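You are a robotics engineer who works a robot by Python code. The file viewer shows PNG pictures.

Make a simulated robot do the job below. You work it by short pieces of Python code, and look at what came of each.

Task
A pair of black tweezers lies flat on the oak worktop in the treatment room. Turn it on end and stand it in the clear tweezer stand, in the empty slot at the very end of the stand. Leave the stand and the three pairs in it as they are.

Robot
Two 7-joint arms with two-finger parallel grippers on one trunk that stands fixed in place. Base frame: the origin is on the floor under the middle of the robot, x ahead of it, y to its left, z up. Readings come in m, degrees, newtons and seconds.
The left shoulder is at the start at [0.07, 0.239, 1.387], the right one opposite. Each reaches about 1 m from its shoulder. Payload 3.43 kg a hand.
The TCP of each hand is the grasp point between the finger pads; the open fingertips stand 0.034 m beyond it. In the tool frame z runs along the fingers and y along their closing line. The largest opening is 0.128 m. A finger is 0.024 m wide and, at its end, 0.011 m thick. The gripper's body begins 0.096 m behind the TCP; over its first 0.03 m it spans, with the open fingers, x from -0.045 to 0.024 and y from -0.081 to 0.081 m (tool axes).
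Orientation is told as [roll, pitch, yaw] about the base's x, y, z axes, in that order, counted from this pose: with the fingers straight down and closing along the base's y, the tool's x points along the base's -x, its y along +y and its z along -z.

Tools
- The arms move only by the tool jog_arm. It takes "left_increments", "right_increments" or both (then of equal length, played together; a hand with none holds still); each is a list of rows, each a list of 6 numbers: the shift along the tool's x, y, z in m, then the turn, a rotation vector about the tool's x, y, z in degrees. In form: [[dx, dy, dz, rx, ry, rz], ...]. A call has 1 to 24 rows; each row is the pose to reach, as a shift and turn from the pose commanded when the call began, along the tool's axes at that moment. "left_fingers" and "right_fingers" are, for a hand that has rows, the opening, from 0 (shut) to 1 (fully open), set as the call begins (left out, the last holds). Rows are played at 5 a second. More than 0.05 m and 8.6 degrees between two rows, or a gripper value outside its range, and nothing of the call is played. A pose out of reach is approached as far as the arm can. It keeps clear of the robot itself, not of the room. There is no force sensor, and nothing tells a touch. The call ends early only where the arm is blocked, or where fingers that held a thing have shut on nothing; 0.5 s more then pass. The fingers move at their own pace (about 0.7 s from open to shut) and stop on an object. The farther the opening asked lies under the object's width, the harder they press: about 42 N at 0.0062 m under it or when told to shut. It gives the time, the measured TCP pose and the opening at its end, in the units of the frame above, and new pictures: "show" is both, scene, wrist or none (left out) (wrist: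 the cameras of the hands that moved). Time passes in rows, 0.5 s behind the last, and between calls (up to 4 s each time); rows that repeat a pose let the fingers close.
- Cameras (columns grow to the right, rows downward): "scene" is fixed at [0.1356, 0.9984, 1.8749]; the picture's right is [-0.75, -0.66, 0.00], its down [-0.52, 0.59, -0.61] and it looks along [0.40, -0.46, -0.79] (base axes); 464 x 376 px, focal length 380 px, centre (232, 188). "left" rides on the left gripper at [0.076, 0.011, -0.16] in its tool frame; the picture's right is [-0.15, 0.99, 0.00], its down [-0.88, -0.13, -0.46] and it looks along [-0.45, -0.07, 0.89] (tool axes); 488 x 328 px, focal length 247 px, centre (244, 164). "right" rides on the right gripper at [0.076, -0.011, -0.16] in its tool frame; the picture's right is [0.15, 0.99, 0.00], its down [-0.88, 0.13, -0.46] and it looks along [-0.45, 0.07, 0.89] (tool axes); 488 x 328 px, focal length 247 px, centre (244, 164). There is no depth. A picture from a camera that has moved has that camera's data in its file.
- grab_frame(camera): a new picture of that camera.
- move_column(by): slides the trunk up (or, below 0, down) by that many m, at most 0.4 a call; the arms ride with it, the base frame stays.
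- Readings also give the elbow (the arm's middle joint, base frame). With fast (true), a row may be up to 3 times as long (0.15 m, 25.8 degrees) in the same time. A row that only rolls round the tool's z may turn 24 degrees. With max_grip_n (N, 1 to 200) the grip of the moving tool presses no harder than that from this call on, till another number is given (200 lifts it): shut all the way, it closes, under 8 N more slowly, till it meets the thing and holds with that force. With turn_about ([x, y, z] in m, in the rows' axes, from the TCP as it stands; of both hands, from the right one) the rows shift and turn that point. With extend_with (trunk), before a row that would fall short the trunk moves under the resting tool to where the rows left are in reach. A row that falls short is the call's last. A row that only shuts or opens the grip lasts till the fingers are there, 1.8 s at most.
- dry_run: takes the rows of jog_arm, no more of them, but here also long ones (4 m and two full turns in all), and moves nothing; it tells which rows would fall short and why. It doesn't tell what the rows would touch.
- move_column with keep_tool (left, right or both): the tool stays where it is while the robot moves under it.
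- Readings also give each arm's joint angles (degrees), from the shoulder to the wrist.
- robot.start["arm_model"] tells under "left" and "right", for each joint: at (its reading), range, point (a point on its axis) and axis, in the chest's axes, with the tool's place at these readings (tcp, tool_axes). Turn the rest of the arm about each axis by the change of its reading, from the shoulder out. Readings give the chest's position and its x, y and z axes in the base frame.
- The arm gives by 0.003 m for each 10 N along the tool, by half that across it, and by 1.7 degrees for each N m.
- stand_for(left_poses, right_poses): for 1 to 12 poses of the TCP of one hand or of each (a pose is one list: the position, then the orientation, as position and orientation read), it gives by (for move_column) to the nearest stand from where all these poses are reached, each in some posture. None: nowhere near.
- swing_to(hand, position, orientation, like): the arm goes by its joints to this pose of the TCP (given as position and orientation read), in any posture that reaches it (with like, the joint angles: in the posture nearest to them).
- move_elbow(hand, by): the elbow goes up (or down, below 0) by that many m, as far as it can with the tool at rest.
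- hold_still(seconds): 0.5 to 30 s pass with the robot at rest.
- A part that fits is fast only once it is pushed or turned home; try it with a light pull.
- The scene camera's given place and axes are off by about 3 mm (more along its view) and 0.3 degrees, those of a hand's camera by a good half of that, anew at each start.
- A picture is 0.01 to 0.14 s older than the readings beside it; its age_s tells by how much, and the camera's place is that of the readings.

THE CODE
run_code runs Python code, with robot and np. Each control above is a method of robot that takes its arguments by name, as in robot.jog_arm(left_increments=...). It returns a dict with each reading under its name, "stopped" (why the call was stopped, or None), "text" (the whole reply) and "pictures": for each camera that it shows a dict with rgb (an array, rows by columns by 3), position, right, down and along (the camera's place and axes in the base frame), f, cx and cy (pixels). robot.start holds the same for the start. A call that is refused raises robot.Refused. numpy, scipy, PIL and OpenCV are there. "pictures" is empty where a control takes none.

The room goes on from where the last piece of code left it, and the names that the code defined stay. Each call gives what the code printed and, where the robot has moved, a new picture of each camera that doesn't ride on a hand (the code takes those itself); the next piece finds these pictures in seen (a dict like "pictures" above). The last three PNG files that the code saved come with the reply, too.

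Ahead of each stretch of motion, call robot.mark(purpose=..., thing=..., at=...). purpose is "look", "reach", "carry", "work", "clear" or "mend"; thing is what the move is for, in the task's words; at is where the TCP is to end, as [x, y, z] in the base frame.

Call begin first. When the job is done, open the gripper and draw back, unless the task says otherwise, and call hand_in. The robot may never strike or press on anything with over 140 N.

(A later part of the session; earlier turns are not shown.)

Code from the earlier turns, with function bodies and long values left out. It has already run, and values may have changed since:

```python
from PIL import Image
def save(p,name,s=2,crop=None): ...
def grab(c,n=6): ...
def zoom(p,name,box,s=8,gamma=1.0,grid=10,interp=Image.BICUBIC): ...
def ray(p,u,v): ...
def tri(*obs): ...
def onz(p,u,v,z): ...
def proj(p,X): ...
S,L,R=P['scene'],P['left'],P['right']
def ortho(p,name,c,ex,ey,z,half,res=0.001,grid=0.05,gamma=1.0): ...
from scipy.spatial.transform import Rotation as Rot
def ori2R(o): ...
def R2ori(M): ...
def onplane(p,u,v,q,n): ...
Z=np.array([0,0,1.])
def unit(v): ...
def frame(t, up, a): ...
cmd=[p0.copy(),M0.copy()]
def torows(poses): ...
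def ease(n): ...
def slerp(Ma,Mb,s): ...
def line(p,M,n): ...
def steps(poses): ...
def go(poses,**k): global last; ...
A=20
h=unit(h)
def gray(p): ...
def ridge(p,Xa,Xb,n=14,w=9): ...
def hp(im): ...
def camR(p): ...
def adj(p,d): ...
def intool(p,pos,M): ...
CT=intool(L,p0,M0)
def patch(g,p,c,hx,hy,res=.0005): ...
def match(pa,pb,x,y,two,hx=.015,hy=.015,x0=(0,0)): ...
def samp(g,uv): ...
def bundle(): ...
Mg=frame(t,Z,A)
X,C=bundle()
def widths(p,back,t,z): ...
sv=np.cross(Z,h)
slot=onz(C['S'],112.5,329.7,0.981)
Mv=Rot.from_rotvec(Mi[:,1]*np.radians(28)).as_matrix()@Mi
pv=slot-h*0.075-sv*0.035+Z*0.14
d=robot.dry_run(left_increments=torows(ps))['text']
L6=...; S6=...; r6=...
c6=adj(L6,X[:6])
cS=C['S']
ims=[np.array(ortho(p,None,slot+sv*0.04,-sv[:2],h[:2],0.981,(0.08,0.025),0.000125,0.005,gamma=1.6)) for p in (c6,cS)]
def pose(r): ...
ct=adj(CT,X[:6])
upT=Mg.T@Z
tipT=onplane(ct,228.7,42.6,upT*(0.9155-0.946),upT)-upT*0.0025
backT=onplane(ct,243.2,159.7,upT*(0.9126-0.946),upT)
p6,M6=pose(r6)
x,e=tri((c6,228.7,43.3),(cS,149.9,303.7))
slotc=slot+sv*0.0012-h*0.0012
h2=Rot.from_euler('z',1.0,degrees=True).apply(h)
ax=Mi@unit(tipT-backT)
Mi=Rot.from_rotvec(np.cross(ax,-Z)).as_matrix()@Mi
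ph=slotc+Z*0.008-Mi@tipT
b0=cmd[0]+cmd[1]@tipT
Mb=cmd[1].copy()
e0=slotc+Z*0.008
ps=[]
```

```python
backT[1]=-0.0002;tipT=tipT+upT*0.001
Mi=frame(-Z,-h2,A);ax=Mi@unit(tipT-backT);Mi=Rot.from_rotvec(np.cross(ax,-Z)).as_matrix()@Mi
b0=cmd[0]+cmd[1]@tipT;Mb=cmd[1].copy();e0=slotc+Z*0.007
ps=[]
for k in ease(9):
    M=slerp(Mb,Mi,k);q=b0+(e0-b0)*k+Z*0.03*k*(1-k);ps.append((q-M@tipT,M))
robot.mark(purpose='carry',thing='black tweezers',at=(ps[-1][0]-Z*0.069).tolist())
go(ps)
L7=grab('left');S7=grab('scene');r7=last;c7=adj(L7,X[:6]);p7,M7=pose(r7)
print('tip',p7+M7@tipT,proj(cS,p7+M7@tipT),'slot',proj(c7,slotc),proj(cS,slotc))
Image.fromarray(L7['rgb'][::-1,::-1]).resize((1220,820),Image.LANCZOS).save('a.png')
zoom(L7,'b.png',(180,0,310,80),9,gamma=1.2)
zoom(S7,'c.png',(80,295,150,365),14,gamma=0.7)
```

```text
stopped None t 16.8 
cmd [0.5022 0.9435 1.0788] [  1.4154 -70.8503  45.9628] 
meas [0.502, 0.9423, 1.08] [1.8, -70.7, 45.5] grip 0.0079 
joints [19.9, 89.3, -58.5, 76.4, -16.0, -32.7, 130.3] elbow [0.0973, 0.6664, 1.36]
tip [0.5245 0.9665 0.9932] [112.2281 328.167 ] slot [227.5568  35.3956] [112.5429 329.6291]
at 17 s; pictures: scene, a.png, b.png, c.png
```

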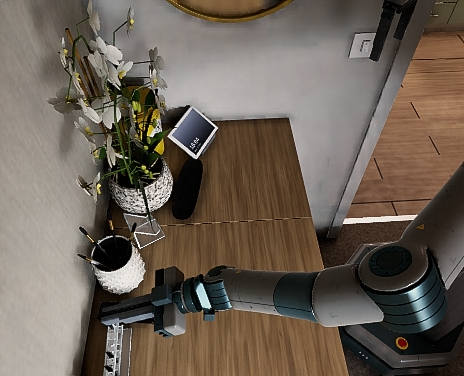

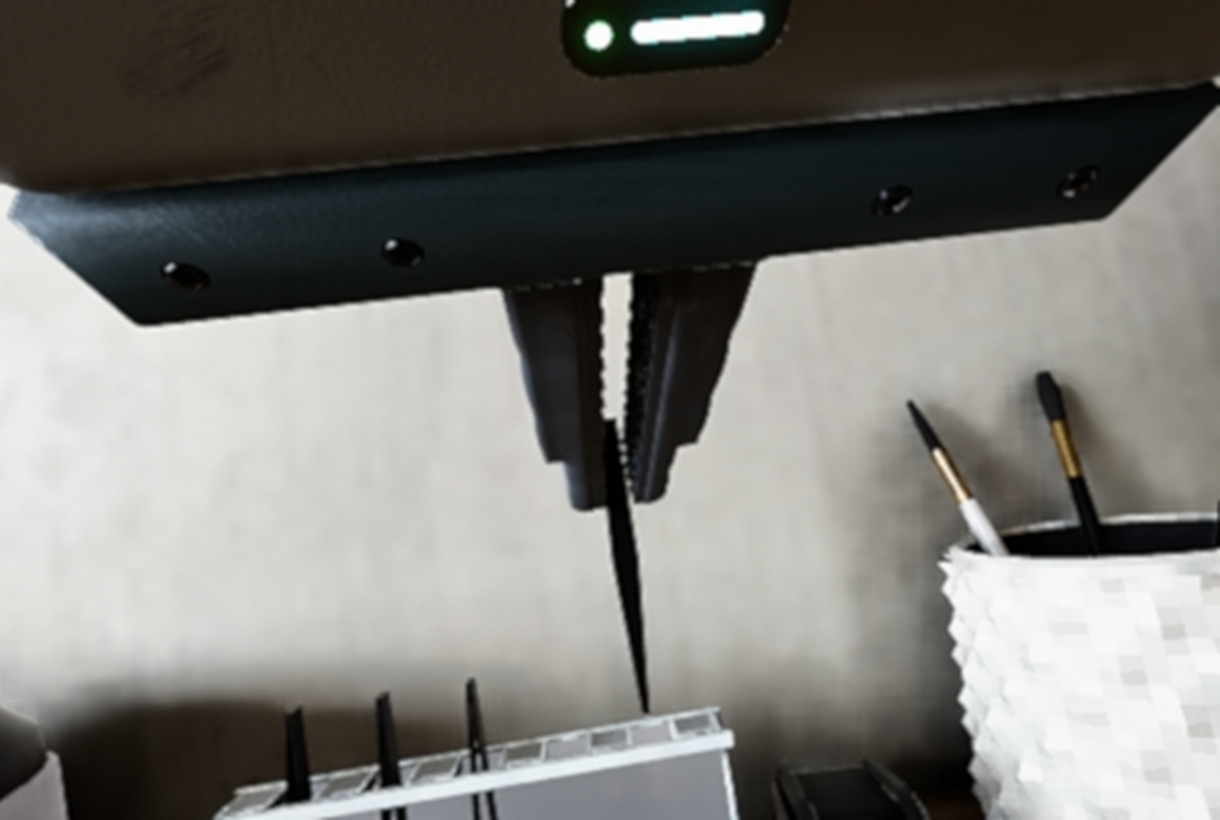

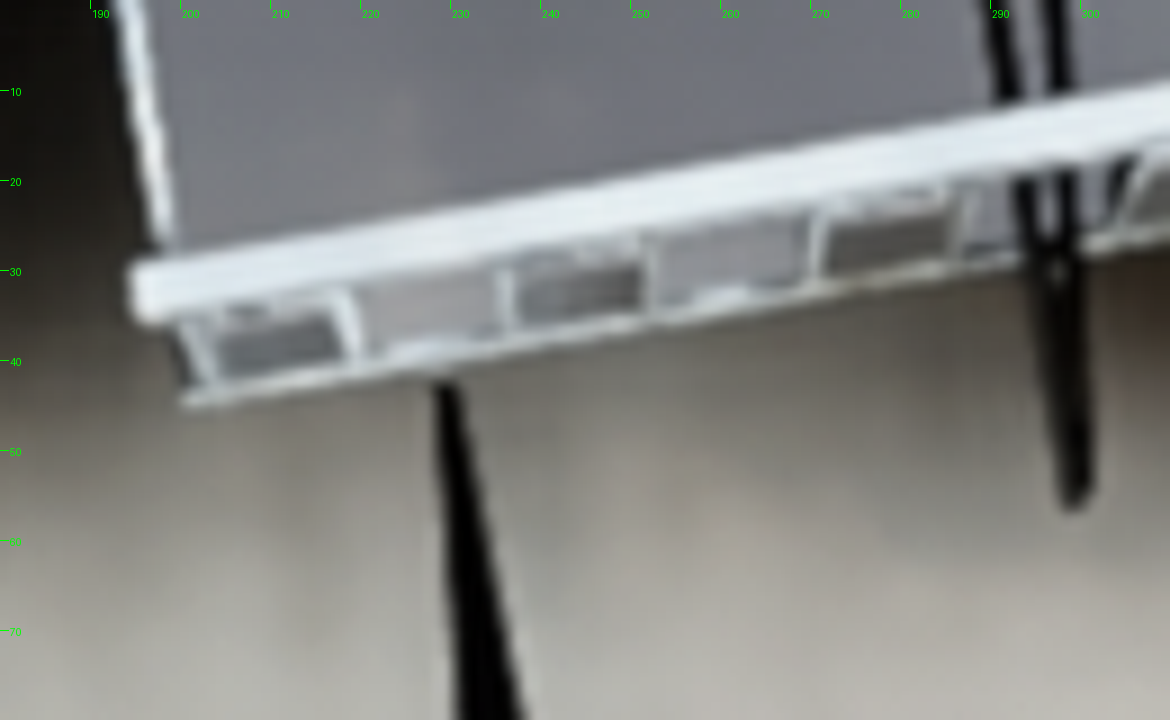

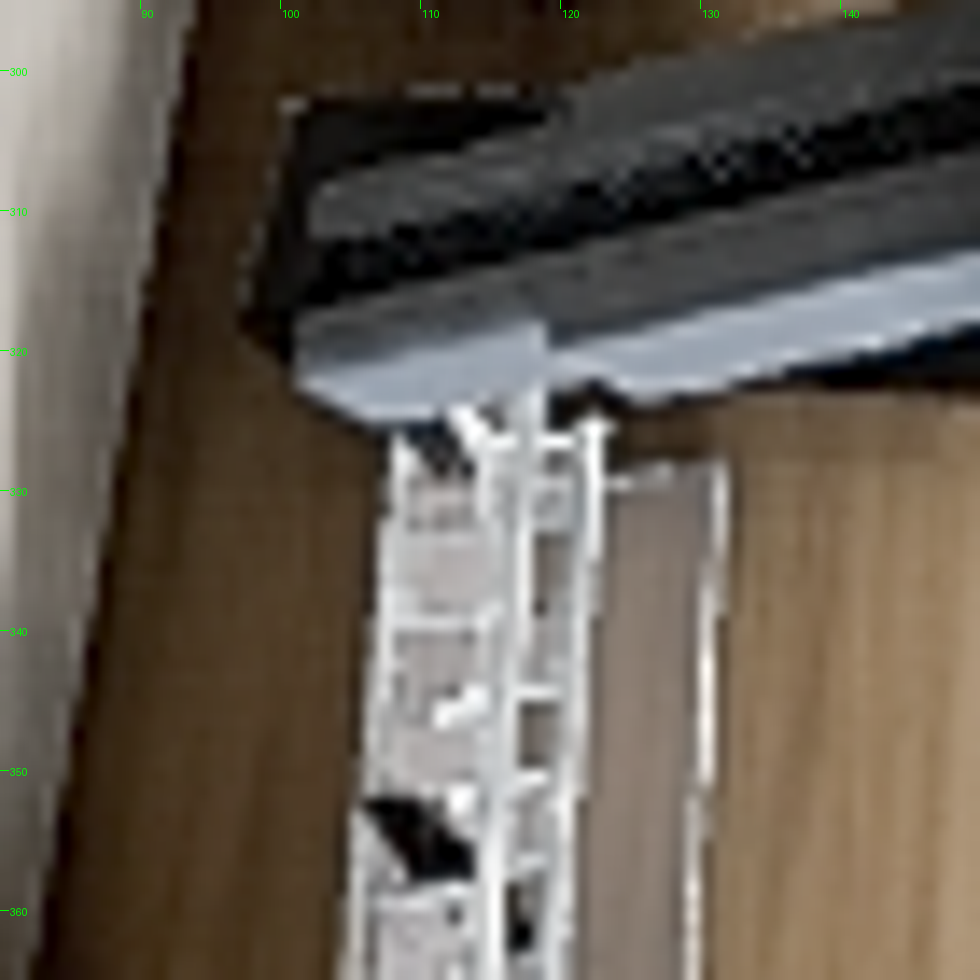

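```python
print('top back',tri((c6,249.5,81.3),(c7,200.3,45.0)),tri((c6,249.5,81.3),(c7,200.3,45.0),(cS,109,319.3)))
print('top front',tri((c6,247.8,68.0),(c7,194.6,35.7)),tri((c6,247.8,68.0),(c7,194.6,35.7),(cS,118.6,319.1)))
ims=[np.array(ortho(p,None,slotc,np.cross(h2,Z)[:2],h2[:2],0.985,(0.025,0.025),0.000125,0.005,gamma=1.3)) for p in (c6,c7,cS)]
cS7=adj(S7,X[6:12])
ims2=[np.array(ortho(p,None,slotc,np.cross(h2,Z)[:2],h2[:2],z,(0.025,0.025),0.000125,0.005,gamma=1.0)) for p,z in ((c6,.945),(cS,.945),(cS7,.993))]
for im in ims+ims2: im[200,185:215]=(255,0,0);im[185:215,200]=(255,0,0)
Image.fromarray(np.vstack([np.hstack(ims),np.hstack(ims2)])).save('a.png')
print(S7['rgb'][322:335,106:120].mean(2).astype(int));print(S6['rgb'][322:335,106:120].mean(2).astype(int))
```

```text
top back (array([0.5519, 0.9603, 0.9843]), [0.0001, 0.0001]) (array([0.5502, 0.9587, 0.9854]), [0.0006, 0.0004, 0.0003])
top front (array([0.535 , 0.943 , 0.9854]), [0.0002, 0.0002]) (array([0.5345, 0.943 , 0.9854]), [0.0007, 0.0003, 0.001])
[[139 137 138 138 132 140 140 137 138 139 137 137 166 107]
 [141 138 137 139 135 135 135 132 150 108 128 173 202  25]
 [162 160 159 164 168  97 207 237  75  67 145 171 186  18]
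 [ 40  42  54  25  23  12 135 244 224  63 137 151 166  32]
 [ 13  12 134  27  26  17  33 221 215 234 228 148 219 249]
 [ 20  26 214 163  26  33  30 120 201 184 154 153 165  72]
 [ 19  23 205 168  85  15  63  24 206 183 161 161 136  71]
 [ 19  59 181 104 108  81 101  84 203 148 137 169 186 161]
 [ 23  61 173 130 157 157 162 139 206 168 120 174 141 108]
 [ 21  41 152 138 154 119 123 112 199 148 130 185 117 130]
 [ 23 126 168 103 128  99 118 121 159 182 128 207 147 147]
 [ 24 162 173 161 165 160 175 168 160 182 149 229  63  67]
 [ 22 170 171 160 160 145 148 151 156 168 153 222  67  79]]
[[ 14  11 125 200 147 181 115  60  76  61 176 181 241  29]
 [ 12  19 177 191 144 150 202 101  81  70 164 180 229  28]
 [ 10  18 182 185 148 111 176 171  72  68 182 184 205  21]
 [ 13  21 196 170 139 106 107 195 149  59 177 180 180  27]
 [ 13  17 176 182 210 218 240 183 179 173 167 181 199 202]
 [ 17  21 195 181 224 224 179  83 190 185 161 187 161  71]
 [ 18  21 198 138  82  88  88  80 200 176 162 187 135  70]
 [ 18  59 192 108  91 102 102  94 169 146 155 191 194 157]
 [ 22  55 185 142 154 153 159 139 175 165 152 197 147 103]
 [ 20  52 183 150 152 117 120 112 138 145 154 208 131 134]
 [ 22 132 187  98 126  96 140 146 138 197 152 225 148 145]
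 [ 23 175 186 176 162 158 173 166 156 198 159 242  62  67]
 [ 23 184 180 158 159 144 147 150 152 182 163 239  65  78]]
at 17 s; pictures: a.png
```

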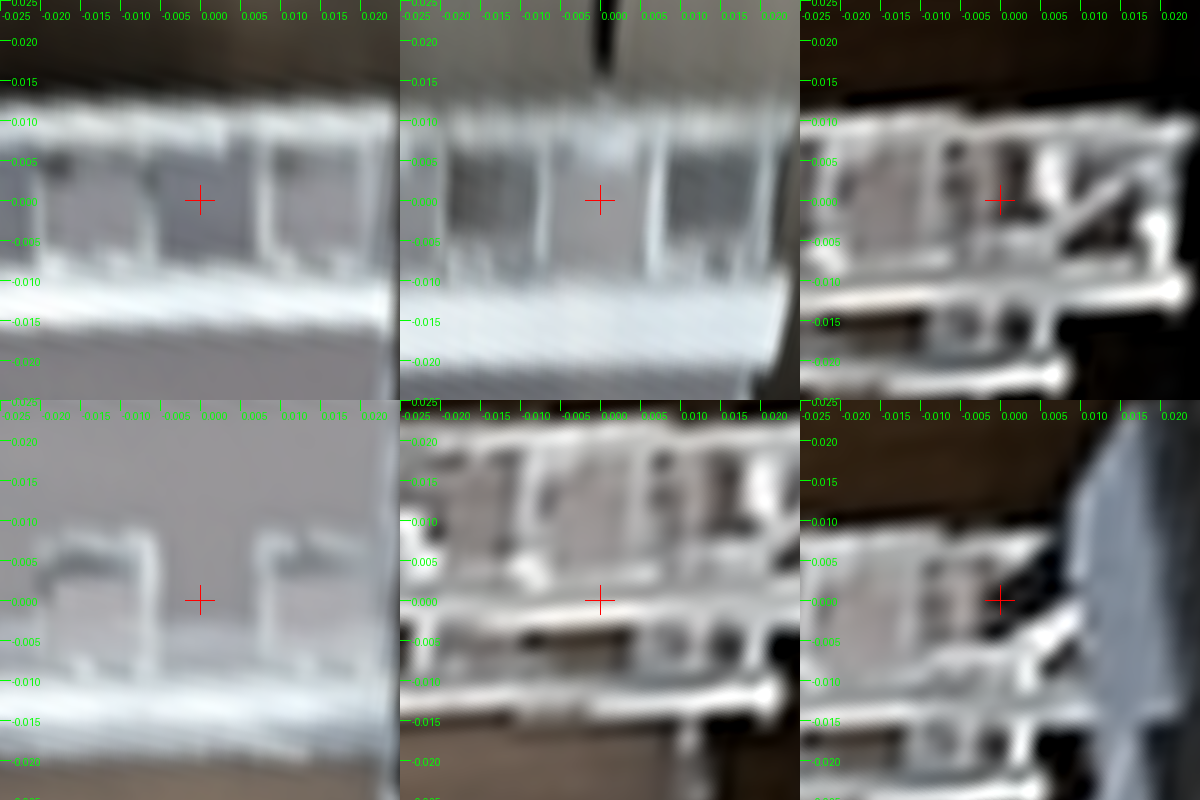

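```python
b0=cmd[0].copy();corr=h2*0.0016+sv*0.0003
ps=[(b0+corr*min(1,(i+1)/2)-Z*0.062*k,Mi) for i,k in enumerate(ease(11))]
go(ps)
L8=grab('left');S8=grab('scene');r8=last;c8=adj(L8,X[:6]);p8,M8=pose(r8)
print('tip',p8+M8@tipT,'corner',p8+M8@[.012,0,.034],'slot',proj(c8,slotc),'stand corner',proj(c8,[0.535,0.943,0.9854]))
Image.fromarray(L8['rgb'][::-1,::-1]).resize((1220,820),Image.LANCZOS).save('a.png')
zoom(L8,'b.png',(180,10,330,170),6,gamma=1.0)
zoom(S8,'c.png',(80,305,150,376),12,gamma=0.7)
```

```text
stopped None t 19.4 
cmd [0.503  0.9449 1.0168] [  1.4154 -70.8503  45.9628] 
meas [0.5028, 0.9444, 1.0177] [1.8, -70.7, 45.4] grip 0.0079 
joints [17.7, 82.2, -57.9, 68.6, -24.3, -31.8, 136.3] elbow [0.1107, 0.6586, 1.3089]
tip [0.5254 0.9686 0.9309] corner [0.5218 0.9652 0.9951] slot [239.2135 113.2207] stand corner [207.4153 117.2912]
at 19 s; pictures: scene, a.png, b.png, c.png
```

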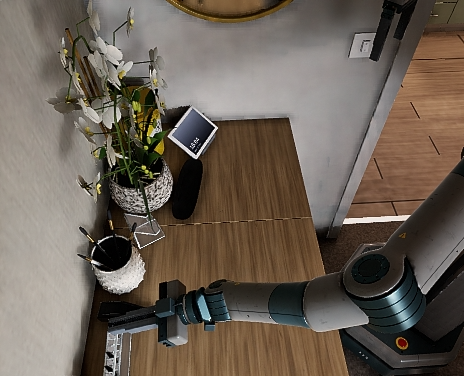

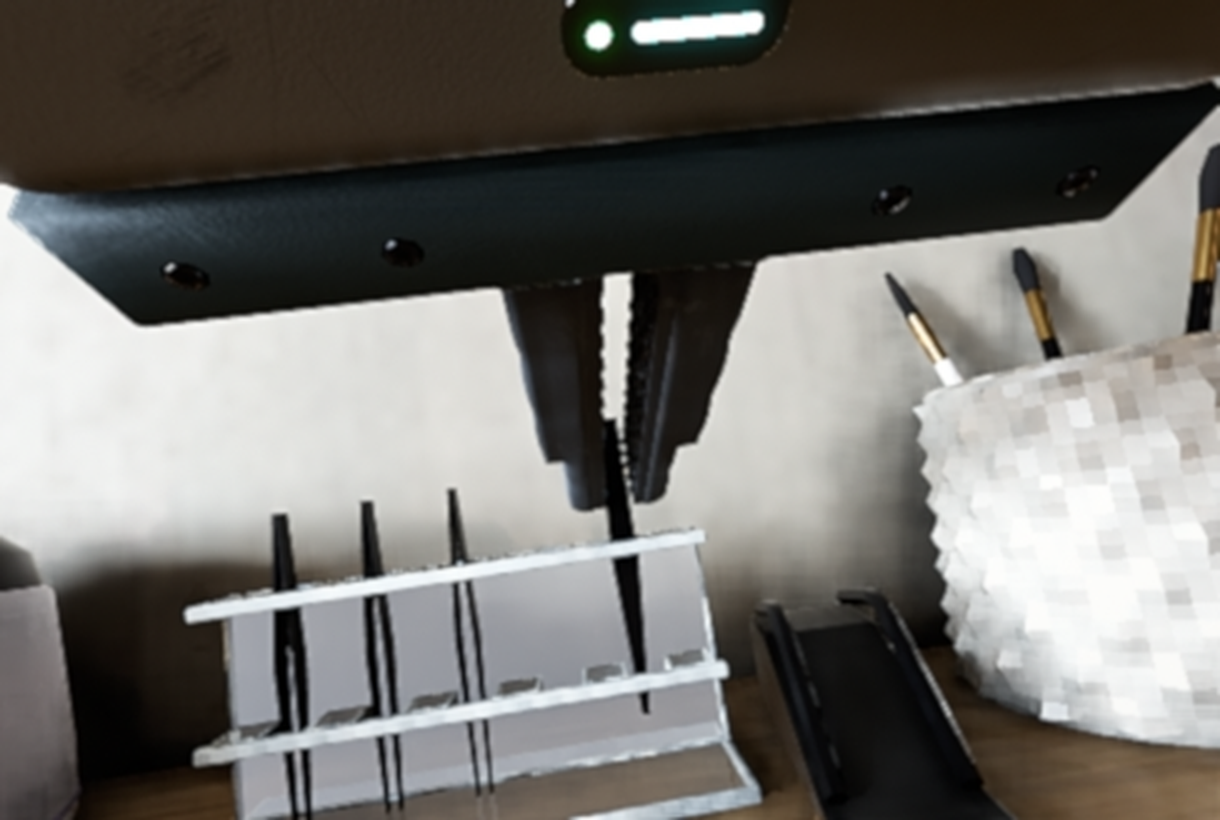

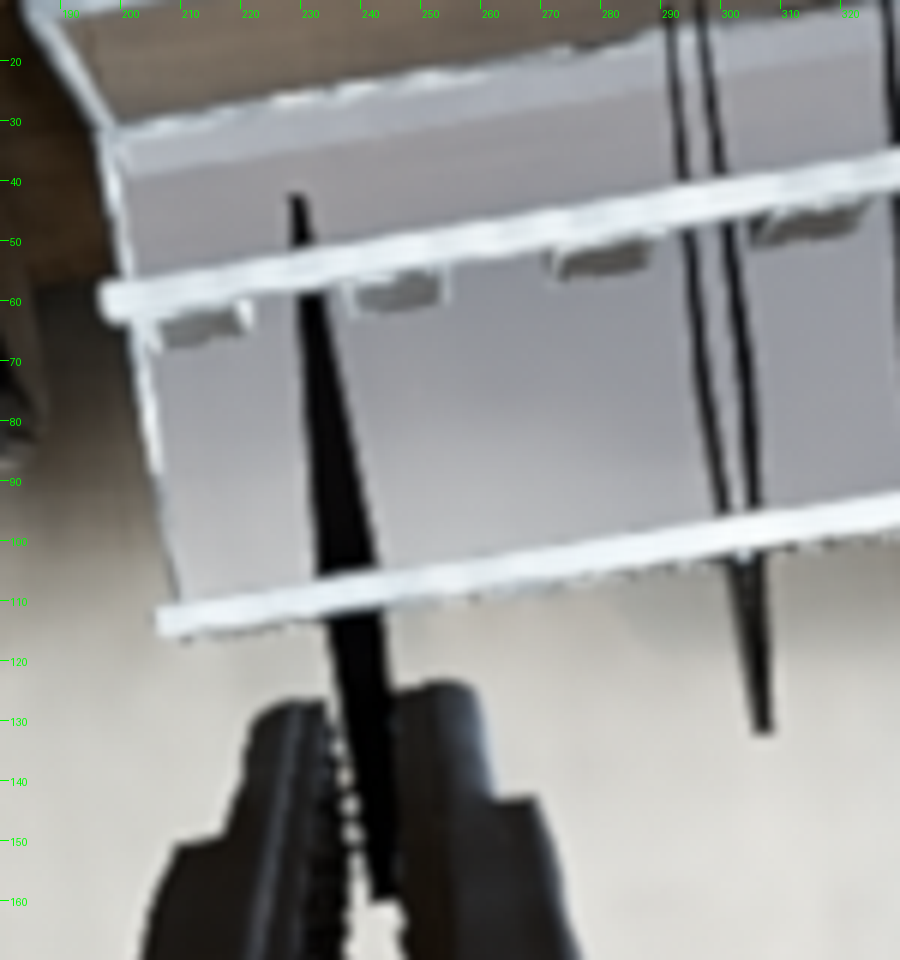

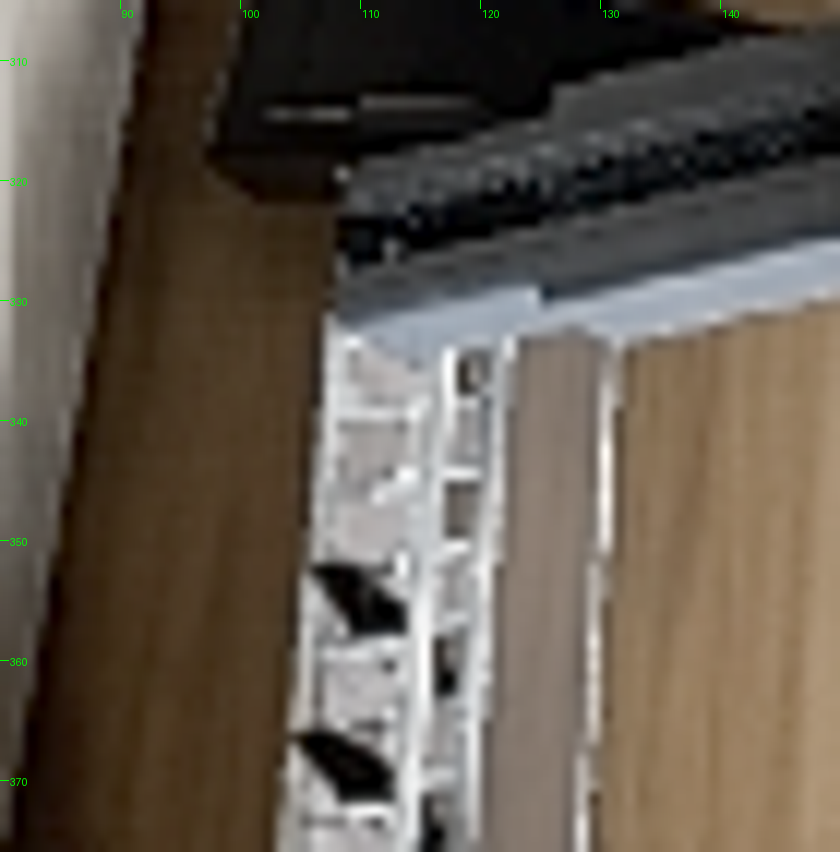

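```python
go(line(cmd[0]-Z*0.009,Mi,4))
L9=grab('left')
pend=cmd[0]-Mi[:,2]*0.10+Z*0.03
robot.mark(purpose='clear',thing='black tweezers',at=pend.tolist())
go([(cmd[0].copy(),Mi)],left_fingers=0.2)
L10=grab('left')
zoom(L9,'a.png',(180,10,330,170),5);zoom(L10,'b.png',(180,10,330,170),5)
```

```text
stopped None t 20.4 
cmd [0.503  0.9449 1.0078] [  1.4154 -70.8503  45.9628] 
meas [0.5026, 0.9441, 1.0095] [1.8, -70.8, 45.5] grip 0.0079 
joints [17.4, 81.2, -57.6, 67.4, -25.5, -31.7, 137.1] elbow [0.1134, 0.6633, 1.3034]
stopped None t 21.0 
cmd [0.503  0.9449 1.0078] [  1.4154 -70.8503  45.9628] 
meas [0.5019, 0.943, 1.0081] [1.8, -70.7, 45.5] grip 0.0253 
joints [17.4, 81.1, -57.7, 67.4, -25.4, -31.7, 136.9] elbow [0.1145, 0.6571, 1.3017]
at 21 s; pictures: scene, a.png, b.png
```

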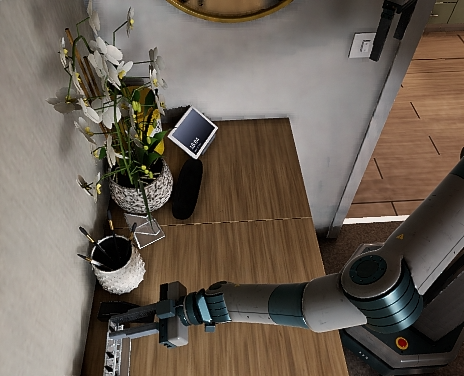

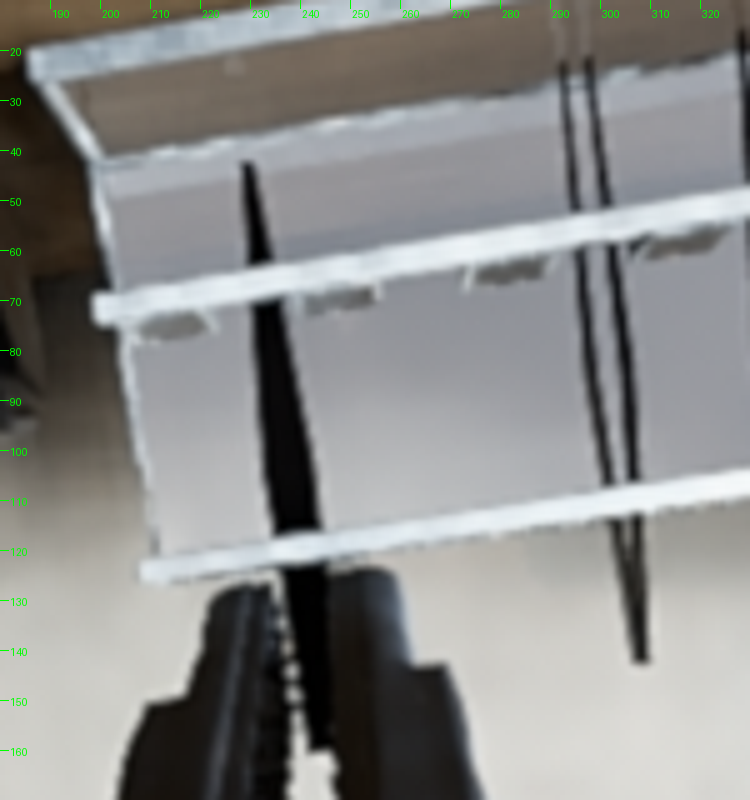

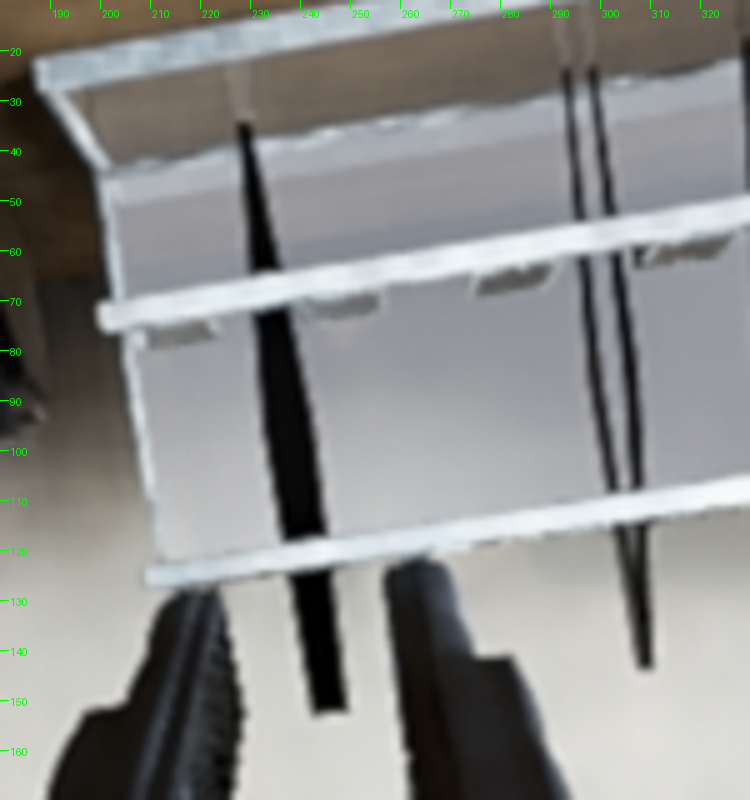

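```python
go(line(cmd[0]-Mi[:,2]*0.035+Z*0.015,Mi,4))
go(line(pend,Mi,5),left_fingers=1.0,max_grip_n=200)
L11=grab('left');S11=grab('scene')
Image.fromarray(L11['rgb'][::-1,::-1]).crop((60,170,360,328)).resize((1200,632),Image.LANCZOS).save('a.png')
Image.fromarray(np.hstack([np.array(zoom(p,'b.png',(92,298,160,376),9,gamma=0.8)) for p in (S,S11)])).save('b.png')
```

```text
stopped None t 22.3 
cmd [0.4807 0.9206 1.0342] [  1.4154 -70.8503  45.9628] 
meas [0.4802, 0.9189, 1.0341] [1.7, -70.7, 45.6] grip 0.0253 
joints [13.8, 87.9, -59.0, 79.0, -22.3, -38.3, 138.9] elbow [0.0967, 0.6681, 1.3501]
stopped None t 23.7 
cmd [0.4392 0.8753 1.0705] [  1.4154 -70.8503  45.9628] 
meas [0.4374, 0.8741, 1.0714] [1.6, -70.9, 45.8] grip 0.1282 
joints [10.6, 97.6, -63.1, 95.7, -21.1, -48.8, 144.3] elbow [0.0773, 0.6685, 1.4196]
at 24 s; pictures: scene, a.png, b.png
```

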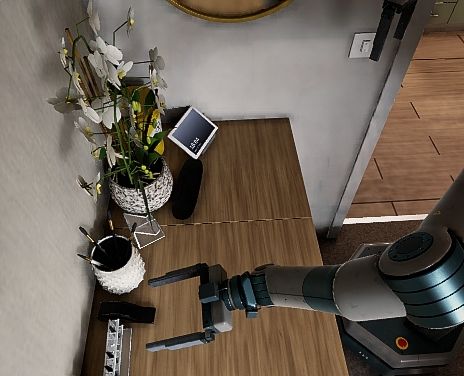

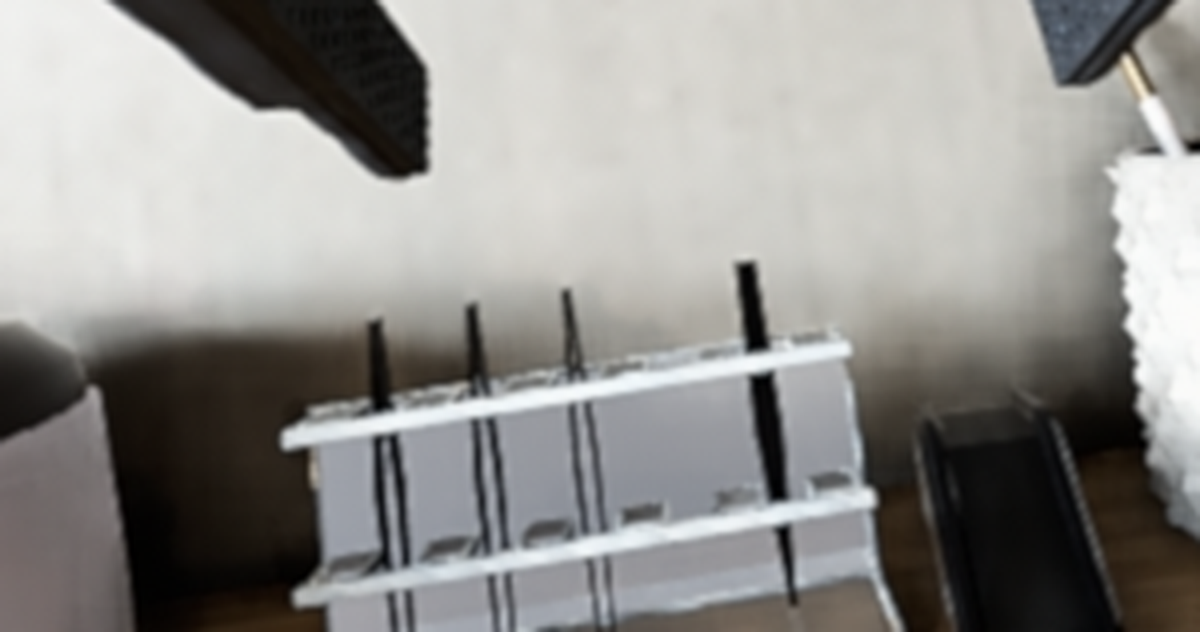

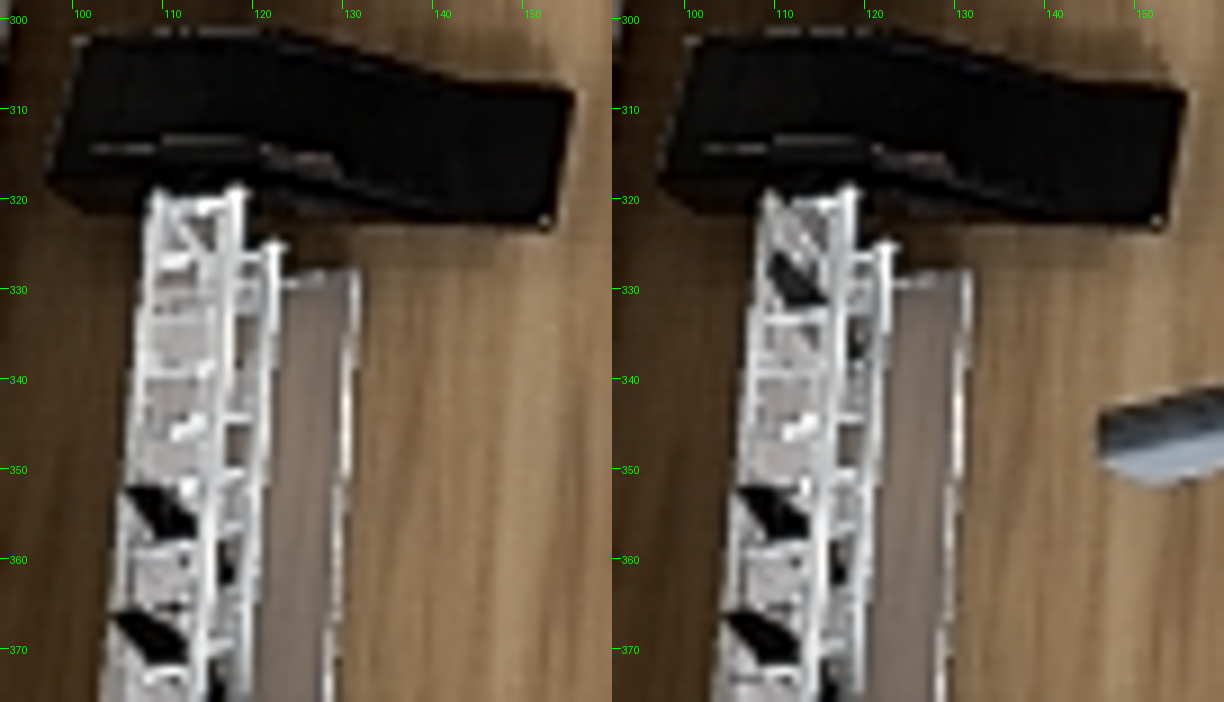

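Request:
hand_in()

```text
Handed in.
```

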